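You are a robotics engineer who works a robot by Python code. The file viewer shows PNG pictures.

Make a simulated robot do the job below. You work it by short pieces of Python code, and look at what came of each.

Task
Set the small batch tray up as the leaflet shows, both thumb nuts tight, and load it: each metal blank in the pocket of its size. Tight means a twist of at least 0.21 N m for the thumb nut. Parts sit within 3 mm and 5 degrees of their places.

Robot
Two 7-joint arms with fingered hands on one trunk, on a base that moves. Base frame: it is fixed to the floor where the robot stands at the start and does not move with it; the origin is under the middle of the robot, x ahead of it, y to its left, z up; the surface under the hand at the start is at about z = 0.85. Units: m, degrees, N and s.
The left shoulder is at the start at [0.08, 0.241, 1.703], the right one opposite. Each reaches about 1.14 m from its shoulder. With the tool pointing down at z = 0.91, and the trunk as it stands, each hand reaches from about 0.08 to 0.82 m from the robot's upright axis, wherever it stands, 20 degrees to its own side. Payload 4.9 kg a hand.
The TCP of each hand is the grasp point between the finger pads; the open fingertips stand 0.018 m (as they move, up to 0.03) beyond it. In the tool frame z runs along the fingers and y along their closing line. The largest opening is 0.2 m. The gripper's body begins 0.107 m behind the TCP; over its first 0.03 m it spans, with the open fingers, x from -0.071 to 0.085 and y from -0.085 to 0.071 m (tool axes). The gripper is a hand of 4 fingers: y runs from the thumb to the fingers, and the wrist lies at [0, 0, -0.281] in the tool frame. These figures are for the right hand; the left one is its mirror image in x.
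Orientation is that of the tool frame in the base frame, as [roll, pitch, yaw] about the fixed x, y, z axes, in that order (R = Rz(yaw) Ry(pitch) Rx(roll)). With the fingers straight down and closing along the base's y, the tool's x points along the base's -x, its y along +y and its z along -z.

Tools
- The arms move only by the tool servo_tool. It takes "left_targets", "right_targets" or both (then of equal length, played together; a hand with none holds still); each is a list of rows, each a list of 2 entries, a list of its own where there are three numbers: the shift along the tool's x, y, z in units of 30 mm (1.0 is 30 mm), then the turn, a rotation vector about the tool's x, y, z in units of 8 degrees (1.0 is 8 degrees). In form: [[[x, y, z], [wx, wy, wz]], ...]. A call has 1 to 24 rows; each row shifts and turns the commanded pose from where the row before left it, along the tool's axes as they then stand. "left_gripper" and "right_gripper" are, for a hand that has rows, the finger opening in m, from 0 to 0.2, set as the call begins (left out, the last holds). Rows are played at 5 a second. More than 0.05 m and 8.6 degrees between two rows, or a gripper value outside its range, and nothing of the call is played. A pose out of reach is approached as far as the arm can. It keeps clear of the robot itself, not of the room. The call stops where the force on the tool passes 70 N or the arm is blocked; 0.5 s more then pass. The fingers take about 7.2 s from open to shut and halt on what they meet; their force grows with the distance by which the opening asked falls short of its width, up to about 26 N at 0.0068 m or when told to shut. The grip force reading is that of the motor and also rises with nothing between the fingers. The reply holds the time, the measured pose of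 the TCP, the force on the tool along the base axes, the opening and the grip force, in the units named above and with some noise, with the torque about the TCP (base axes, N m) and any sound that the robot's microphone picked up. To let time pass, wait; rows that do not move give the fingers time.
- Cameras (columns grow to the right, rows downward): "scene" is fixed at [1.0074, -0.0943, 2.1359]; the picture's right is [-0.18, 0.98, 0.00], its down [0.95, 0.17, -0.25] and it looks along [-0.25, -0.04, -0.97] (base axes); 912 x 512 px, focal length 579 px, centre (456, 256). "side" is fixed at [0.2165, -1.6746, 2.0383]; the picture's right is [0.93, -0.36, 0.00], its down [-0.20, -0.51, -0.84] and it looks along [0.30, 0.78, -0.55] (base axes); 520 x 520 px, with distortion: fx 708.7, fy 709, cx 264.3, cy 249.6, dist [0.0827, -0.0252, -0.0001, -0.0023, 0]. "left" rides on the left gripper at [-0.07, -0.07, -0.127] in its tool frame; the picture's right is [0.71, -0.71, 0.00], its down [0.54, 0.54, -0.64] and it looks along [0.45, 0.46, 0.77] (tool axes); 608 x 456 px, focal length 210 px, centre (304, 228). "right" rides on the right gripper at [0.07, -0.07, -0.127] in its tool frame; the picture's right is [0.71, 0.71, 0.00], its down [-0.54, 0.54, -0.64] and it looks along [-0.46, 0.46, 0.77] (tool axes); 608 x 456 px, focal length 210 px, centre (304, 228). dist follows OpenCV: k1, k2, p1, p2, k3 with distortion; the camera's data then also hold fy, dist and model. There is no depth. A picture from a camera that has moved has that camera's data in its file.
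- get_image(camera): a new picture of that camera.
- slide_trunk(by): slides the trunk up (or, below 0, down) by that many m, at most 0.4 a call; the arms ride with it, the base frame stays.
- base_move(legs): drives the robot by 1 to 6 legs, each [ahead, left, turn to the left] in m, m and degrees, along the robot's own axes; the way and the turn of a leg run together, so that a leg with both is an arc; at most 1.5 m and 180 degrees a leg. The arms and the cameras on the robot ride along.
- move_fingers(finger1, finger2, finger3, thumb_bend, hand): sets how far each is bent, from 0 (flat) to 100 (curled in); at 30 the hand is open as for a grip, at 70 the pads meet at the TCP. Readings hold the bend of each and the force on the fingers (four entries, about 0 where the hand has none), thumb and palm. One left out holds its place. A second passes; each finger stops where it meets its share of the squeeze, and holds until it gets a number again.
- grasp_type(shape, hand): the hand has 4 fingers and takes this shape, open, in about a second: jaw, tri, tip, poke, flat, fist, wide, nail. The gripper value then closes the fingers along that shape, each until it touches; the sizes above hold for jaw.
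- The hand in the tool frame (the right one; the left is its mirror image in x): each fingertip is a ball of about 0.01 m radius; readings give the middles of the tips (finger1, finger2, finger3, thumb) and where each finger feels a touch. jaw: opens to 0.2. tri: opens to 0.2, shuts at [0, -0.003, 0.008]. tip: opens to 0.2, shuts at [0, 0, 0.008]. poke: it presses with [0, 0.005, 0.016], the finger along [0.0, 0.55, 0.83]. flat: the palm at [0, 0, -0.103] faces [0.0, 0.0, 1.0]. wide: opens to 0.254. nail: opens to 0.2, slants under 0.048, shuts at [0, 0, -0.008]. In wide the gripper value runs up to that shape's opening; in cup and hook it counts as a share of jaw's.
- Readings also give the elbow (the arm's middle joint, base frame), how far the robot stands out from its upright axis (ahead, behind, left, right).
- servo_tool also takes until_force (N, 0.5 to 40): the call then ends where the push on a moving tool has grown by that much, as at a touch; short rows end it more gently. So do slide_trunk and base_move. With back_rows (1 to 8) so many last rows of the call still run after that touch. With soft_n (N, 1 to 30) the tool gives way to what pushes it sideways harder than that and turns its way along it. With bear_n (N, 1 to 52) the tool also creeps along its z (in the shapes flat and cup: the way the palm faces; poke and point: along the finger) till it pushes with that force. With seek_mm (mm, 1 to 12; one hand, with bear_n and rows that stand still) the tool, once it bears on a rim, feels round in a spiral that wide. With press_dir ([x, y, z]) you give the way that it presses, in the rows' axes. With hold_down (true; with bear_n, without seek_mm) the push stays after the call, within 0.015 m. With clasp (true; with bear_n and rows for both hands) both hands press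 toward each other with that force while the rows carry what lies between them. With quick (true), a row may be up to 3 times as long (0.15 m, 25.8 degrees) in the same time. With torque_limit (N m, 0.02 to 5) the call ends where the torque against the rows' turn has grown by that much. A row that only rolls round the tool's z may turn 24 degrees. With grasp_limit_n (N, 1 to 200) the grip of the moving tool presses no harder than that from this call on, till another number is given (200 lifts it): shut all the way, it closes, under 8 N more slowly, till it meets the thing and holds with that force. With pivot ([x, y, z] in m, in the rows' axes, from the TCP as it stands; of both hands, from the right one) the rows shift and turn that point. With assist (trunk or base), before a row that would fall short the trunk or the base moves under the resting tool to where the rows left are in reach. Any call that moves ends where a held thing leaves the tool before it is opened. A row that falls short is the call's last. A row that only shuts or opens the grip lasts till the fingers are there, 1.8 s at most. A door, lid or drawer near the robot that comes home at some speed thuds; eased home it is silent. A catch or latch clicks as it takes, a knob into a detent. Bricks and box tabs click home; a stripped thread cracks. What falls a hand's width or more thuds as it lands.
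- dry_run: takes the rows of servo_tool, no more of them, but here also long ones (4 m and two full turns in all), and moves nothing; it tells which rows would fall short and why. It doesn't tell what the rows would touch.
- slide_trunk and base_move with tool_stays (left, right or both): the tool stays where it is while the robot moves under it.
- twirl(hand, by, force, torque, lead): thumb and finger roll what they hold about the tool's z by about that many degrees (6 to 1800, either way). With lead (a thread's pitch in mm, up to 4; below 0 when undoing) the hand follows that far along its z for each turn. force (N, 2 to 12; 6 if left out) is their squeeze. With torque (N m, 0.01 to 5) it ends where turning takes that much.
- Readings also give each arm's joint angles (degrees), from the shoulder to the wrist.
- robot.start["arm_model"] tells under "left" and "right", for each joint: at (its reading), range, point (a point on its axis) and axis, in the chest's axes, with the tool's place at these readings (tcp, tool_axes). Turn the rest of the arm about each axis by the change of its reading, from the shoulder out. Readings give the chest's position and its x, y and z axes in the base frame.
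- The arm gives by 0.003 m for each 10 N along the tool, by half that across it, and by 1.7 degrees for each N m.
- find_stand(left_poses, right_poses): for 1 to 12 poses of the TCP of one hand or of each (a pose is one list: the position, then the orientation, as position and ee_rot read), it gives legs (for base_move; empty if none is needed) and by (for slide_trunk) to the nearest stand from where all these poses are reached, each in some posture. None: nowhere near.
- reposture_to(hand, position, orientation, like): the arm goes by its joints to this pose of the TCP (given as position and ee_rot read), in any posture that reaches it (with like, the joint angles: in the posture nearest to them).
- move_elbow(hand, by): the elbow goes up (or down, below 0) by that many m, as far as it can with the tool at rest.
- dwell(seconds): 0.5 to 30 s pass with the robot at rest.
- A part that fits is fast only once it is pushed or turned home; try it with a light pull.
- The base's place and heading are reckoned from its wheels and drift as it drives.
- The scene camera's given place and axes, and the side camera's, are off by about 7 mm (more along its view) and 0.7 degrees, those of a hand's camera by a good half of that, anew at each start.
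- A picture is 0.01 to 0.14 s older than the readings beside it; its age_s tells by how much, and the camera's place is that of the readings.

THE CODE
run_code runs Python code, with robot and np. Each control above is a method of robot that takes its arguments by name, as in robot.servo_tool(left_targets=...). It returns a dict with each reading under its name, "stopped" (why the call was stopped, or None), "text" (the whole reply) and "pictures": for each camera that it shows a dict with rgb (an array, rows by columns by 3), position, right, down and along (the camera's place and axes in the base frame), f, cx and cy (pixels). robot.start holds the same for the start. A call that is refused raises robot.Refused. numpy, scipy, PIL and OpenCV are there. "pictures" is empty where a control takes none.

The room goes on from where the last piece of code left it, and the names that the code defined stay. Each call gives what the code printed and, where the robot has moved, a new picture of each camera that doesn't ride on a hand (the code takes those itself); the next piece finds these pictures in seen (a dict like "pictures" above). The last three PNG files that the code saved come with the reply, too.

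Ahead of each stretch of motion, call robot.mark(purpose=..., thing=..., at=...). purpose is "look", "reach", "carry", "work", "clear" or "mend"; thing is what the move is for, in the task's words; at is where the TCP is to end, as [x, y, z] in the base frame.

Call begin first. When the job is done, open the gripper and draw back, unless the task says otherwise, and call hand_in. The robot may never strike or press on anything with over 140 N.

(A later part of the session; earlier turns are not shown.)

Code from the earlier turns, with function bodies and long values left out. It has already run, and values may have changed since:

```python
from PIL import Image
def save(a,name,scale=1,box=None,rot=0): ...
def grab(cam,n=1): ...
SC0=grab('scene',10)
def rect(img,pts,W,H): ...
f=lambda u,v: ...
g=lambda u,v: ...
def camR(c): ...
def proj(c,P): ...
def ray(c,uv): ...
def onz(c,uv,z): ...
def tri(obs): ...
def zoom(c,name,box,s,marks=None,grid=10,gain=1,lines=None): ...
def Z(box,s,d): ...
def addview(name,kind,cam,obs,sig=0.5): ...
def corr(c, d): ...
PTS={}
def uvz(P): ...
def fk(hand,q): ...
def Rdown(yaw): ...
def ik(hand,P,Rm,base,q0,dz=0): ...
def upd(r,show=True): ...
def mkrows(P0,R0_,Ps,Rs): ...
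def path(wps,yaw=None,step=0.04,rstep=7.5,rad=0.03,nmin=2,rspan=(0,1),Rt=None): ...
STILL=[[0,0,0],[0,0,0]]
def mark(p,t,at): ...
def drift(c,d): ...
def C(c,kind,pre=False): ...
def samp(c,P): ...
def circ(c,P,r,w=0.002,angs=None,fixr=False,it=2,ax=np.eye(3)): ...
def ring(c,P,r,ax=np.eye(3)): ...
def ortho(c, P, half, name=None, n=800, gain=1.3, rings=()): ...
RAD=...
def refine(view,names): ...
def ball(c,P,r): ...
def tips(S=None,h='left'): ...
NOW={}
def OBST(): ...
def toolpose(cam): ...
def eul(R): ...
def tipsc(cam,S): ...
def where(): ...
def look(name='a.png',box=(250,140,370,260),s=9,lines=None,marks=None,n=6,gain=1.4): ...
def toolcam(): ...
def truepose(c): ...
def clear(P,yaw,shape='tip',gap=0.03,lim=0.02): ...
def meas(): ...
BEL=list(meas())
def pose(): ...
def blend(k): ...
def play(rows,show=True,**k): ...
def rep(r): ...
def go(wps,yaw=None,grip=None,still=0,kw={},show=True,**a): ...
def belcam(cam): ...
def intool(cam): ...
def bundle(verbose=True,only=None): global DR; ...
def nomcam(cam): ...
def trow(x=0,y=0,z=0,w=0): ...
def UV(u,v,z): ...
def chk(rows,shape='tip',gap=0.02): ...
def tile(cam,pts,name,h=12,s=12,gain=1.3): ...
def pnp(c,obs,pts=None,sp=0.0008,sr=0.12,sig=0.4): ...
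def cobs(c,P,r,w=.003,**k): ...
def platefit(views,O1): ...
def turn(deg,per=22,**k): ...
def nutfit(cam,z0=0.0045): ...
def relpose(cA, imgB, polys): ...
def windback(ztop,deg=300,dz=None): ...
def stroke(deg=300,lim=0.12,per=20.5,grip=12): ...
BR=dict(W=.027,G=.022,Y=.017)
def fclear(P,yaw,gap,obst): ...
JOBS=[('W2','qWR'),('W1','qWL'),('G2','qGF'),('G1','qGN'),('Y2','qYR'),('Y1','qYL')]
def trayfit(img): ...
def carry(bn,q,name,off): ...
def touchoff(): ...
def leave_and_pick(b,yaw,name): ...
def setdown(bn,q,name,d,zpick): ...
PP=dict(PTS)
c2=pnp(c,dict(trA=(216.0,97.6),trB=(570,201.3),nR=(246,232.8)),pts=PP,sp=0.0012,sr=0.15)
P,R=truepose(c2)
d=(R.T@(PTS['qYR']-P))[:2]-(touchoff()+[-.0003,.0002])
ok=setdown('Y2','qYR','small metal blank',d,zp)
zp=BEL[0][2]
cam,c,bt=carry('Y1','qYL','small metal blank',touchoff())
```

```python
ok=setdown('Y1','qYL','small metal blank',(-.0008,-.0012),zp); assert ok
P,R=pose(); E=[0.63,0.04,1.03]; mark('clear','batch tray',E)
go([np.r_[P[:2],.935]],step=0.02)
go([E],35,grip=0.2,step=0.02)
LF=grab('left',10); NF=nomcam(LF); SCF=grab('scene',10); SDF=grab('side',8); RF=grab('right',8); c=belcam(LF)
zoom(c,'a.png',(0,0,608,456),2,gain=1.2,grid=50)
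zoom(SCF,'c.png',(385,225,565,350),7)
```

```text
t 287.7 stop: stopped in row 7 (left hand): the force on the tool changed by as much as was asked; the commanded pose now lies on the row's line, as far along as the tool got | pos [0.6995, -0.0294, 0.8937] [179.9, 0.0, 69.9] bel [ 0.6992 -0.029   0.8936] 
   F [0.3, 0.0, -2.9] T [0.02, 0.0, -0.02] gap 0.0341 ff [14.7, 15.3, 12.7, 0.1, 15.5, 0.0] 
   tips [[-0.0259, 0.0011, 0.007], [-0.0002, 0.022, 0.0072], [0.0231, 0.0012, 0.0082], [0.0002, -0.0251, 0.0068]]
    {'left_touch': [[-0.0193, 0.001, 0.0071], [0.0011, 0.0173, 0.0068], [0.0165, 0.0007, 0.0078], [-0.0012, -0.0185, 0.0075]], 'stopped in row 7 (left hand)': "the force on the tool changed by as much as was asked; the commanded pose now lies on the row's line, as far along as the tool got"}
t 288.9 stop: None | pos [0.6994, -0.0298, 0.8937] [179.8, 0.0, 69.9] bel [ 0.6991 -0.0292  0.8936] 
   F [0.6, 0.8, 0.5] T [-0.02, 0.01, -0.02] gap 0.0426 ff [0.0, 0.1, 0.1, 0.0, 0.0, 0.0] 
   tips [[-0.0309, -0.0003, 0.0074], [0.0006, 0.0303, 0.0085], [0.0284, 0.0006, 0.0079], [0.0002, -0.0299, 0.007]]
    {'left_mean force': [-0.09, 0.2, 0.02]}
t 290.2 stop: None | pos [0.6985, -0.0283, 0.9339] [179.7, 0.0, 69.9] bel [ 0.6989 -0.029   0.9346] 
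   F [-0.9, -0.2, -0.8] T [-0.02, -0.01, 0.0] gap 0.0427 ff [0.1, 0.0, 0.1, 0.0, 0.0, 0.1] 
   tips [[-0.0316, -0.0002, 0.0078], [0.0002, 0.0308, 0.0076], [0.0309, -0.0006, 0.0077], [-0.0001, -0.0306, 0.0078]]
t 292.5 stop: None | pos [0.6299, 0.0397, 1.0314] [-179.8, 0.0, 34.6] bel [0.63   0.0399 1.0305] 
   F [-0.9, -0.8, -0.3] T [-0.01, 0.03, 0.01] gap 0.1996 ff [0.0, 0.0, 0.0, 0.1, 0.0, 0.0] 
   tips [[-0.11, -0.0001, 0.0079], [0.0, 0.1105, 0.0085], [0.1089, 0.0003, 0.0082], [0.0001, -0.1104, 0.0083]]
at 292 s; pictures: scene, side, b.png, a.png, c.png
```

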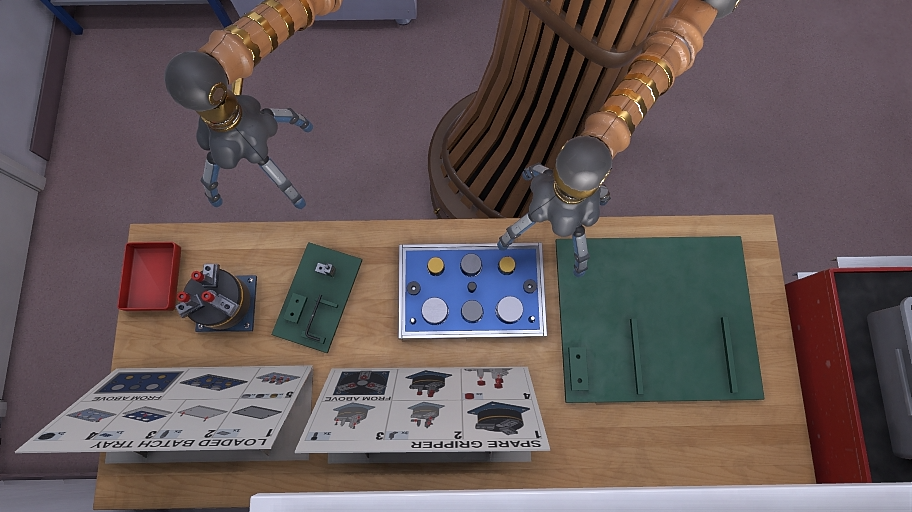

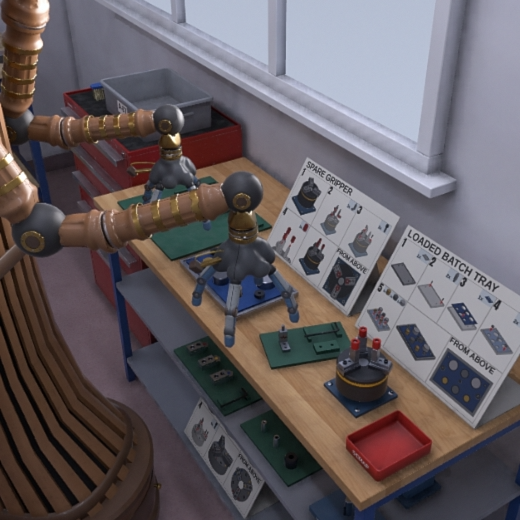

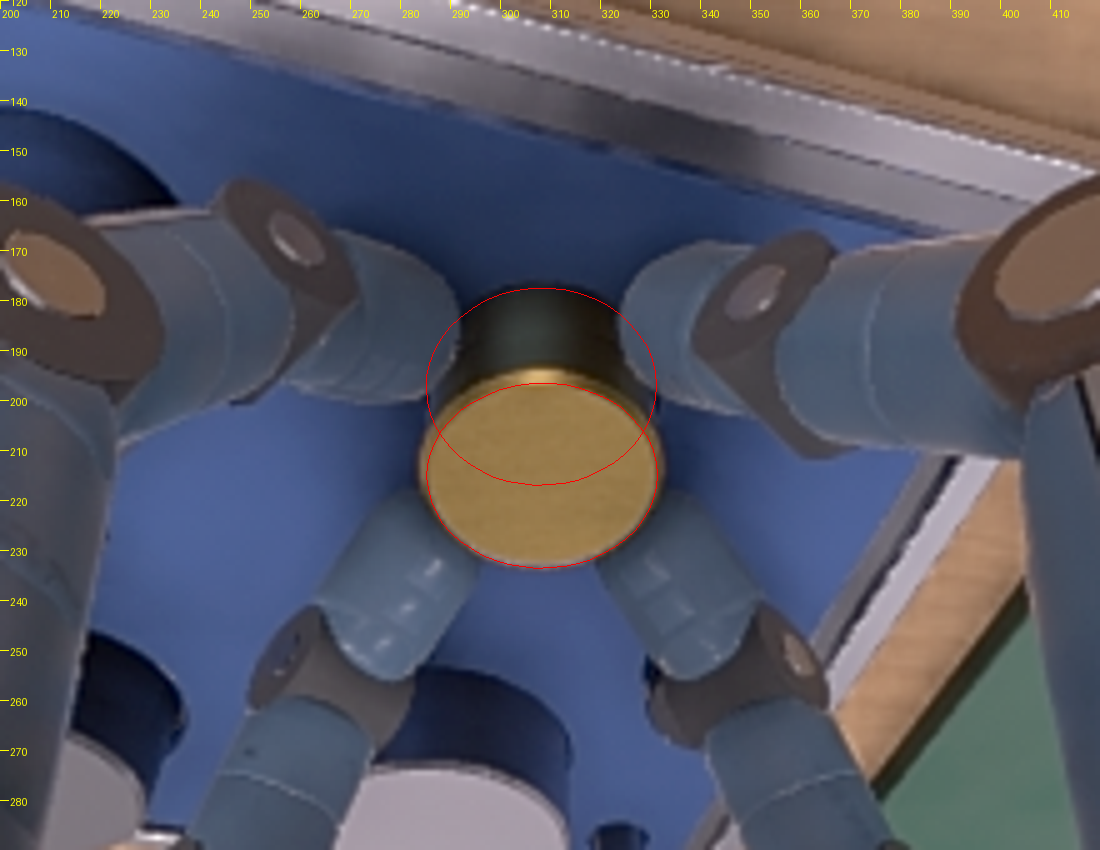

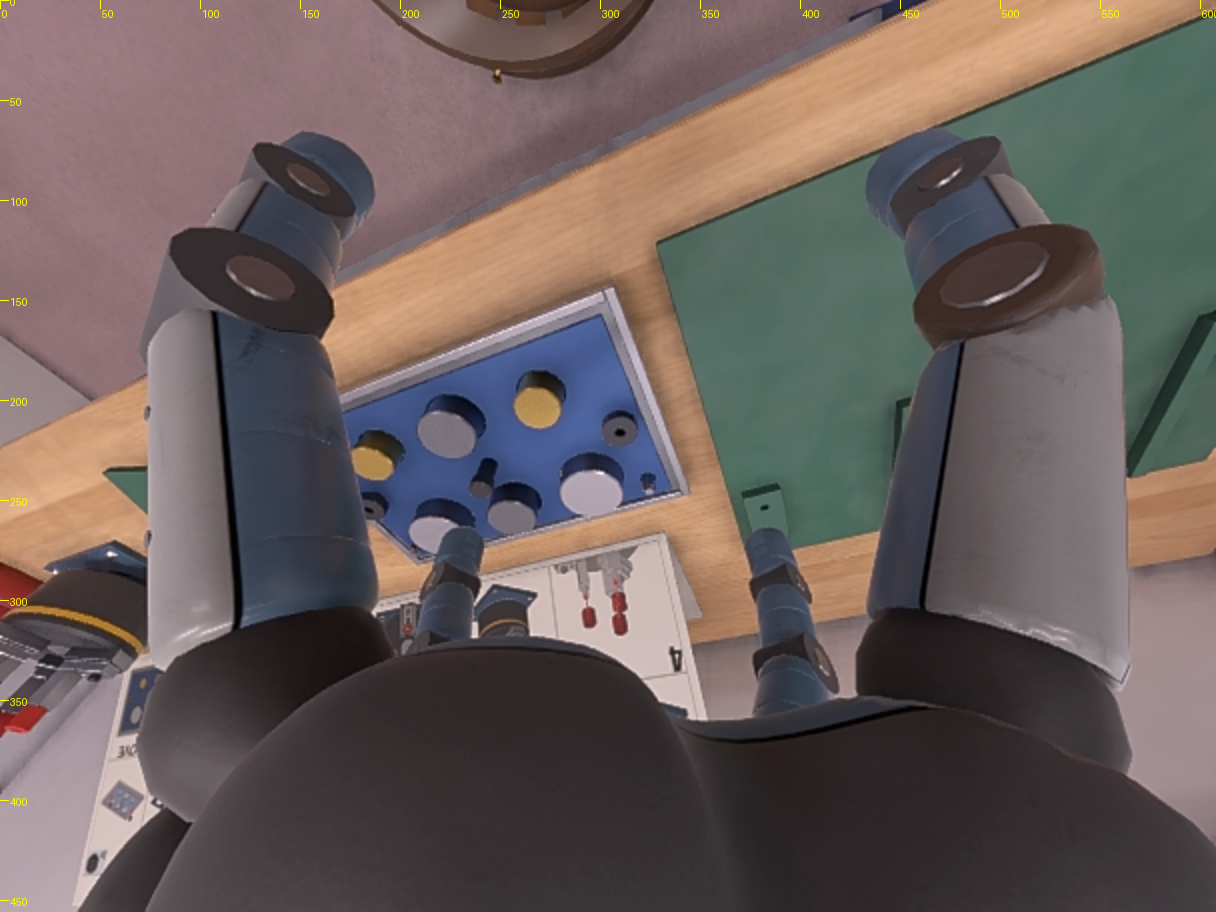

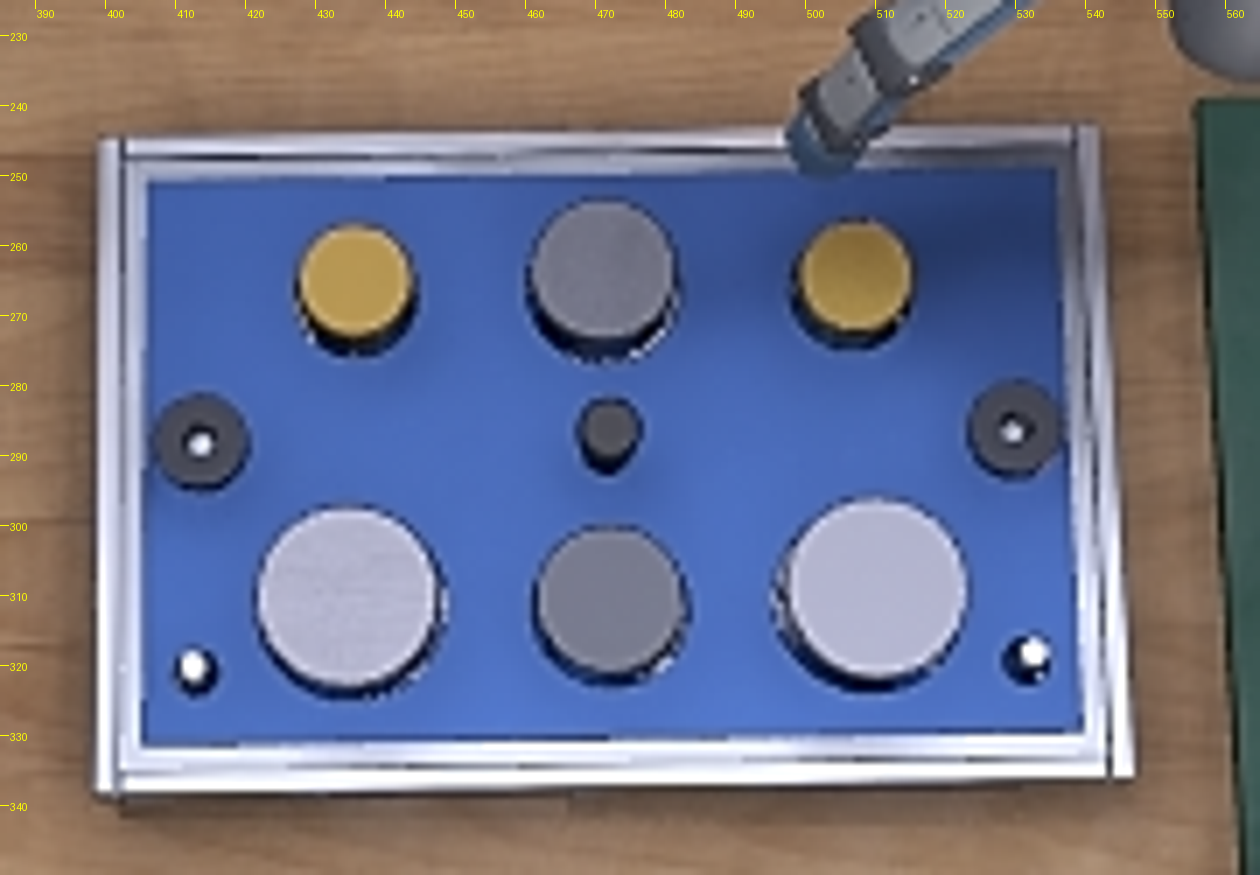

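```python
sc=C(SCF,'scene')
cF=pnp(c,dict(trB=(306.3,143.5),trC=(344.8,246.6),nL=(310,216),nR=(185,254.3),matA=(328.5,121.3)),pts=PP,sp=0.0012,sr=0.15)
lines=[]
for bn,q in JOBS:
    P0=np.r_[PTS[q][:2],.8955]; r_=BR[bn[0]]-.0003
    a=circ(sc,P0,r_,.003); b=circ(cF,P0,r_,.003)
    X,e=tri([(sc,proj(sc,a[0])[0]),(cF,proj(cF,b[0])[0])])
    print(bn,q,'d',round(a[1]*2000,1),round(b[1]*2000,1),'offset mm',((X-P0)*1000).round(1)); lines.append(ring(cF,P0,r_))
zoom(cF,'a.png',(165,135,355,290),6,lines=lines,gain=1.3)
print('leaflet corner moved',np.linalg.norm(onz(sc,(527,362),.856)-onz(sc,(526,367),.856)))
d=np.abs(SCF['rgb'].astype(int)-SC0['rgb'].astype(int)).max(2).clip(0,85)*3; Image.fromarray(d.astype(np.uint8)).save('b.png')
```

```text
pnp [ 0.5  0.7 -0.1] [-0.09 -0.1   0.14] res [[0.5, -0.5], [0.3, -0.0], [0.1, -0.2], [-0.7, -0.1], [-0.3, 1.9]]
W2 qWR d 54.0 57.2 offset mm [ 0.8 -0.3  1.3]
W1 qWL d 53.8 56.2 offset mm [0.  0.6 0.6]
G2 qGF d 43.1 46.3 offset mm [ 0.7 -0.9  0.8]
G1 qGN d 43.3 46.0 offset mm [-0.  -0.5  0.5]
Y2 qYR d 33.9 36.2 offset mm [-0.2  0.4  0.8]
Y1 qYL d 33.9 35.6 offset mm [0.7 0.2 0.4]
leaflet corner moved 0.010836477928647125
at 292 s; pictures: a.png, b.png
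```

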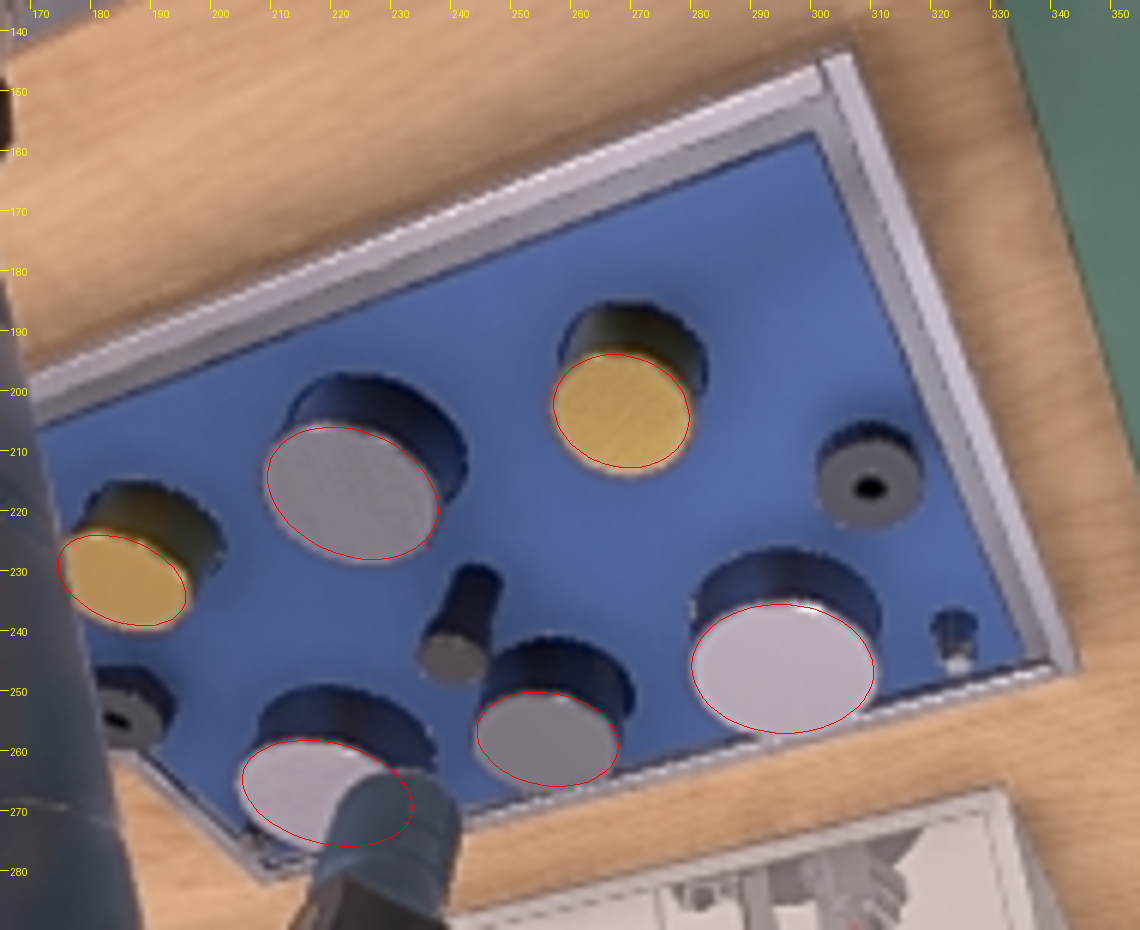

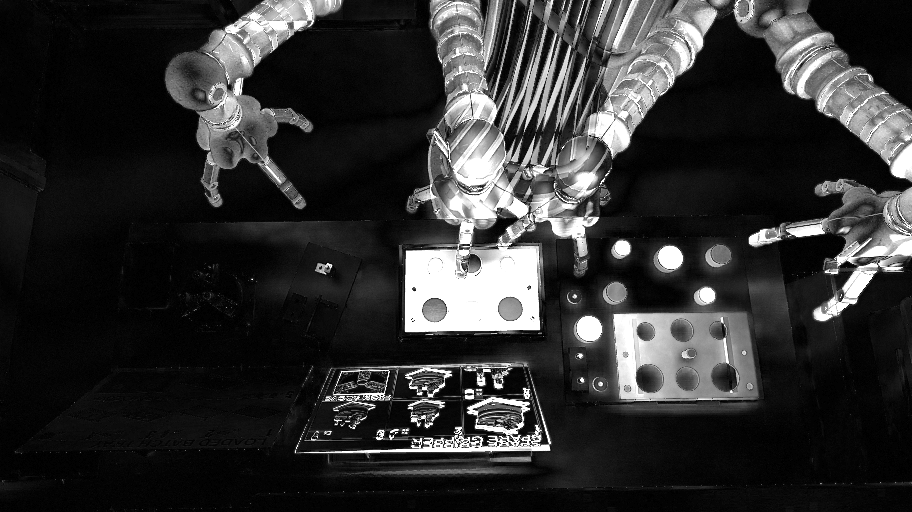

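```python
a=np.concatenate([SC0['rgb'][245:292,300:350],SCF['rgb'][245:292,300:350]],1); save(a,'a.png',11)
```

```text
at 292 s; pictures: a.png
```

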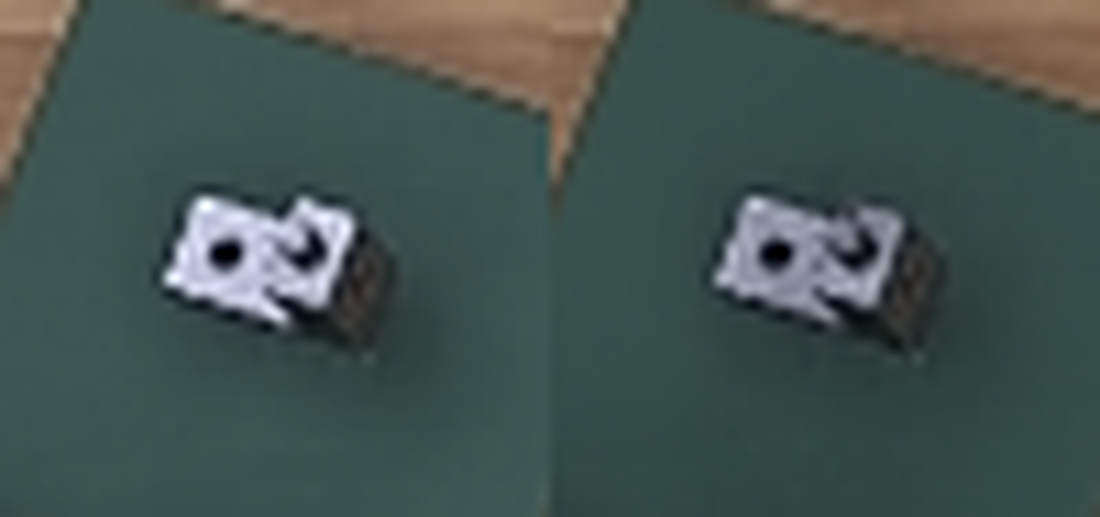

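Request:
hand_in()

```text
Handed in.
```

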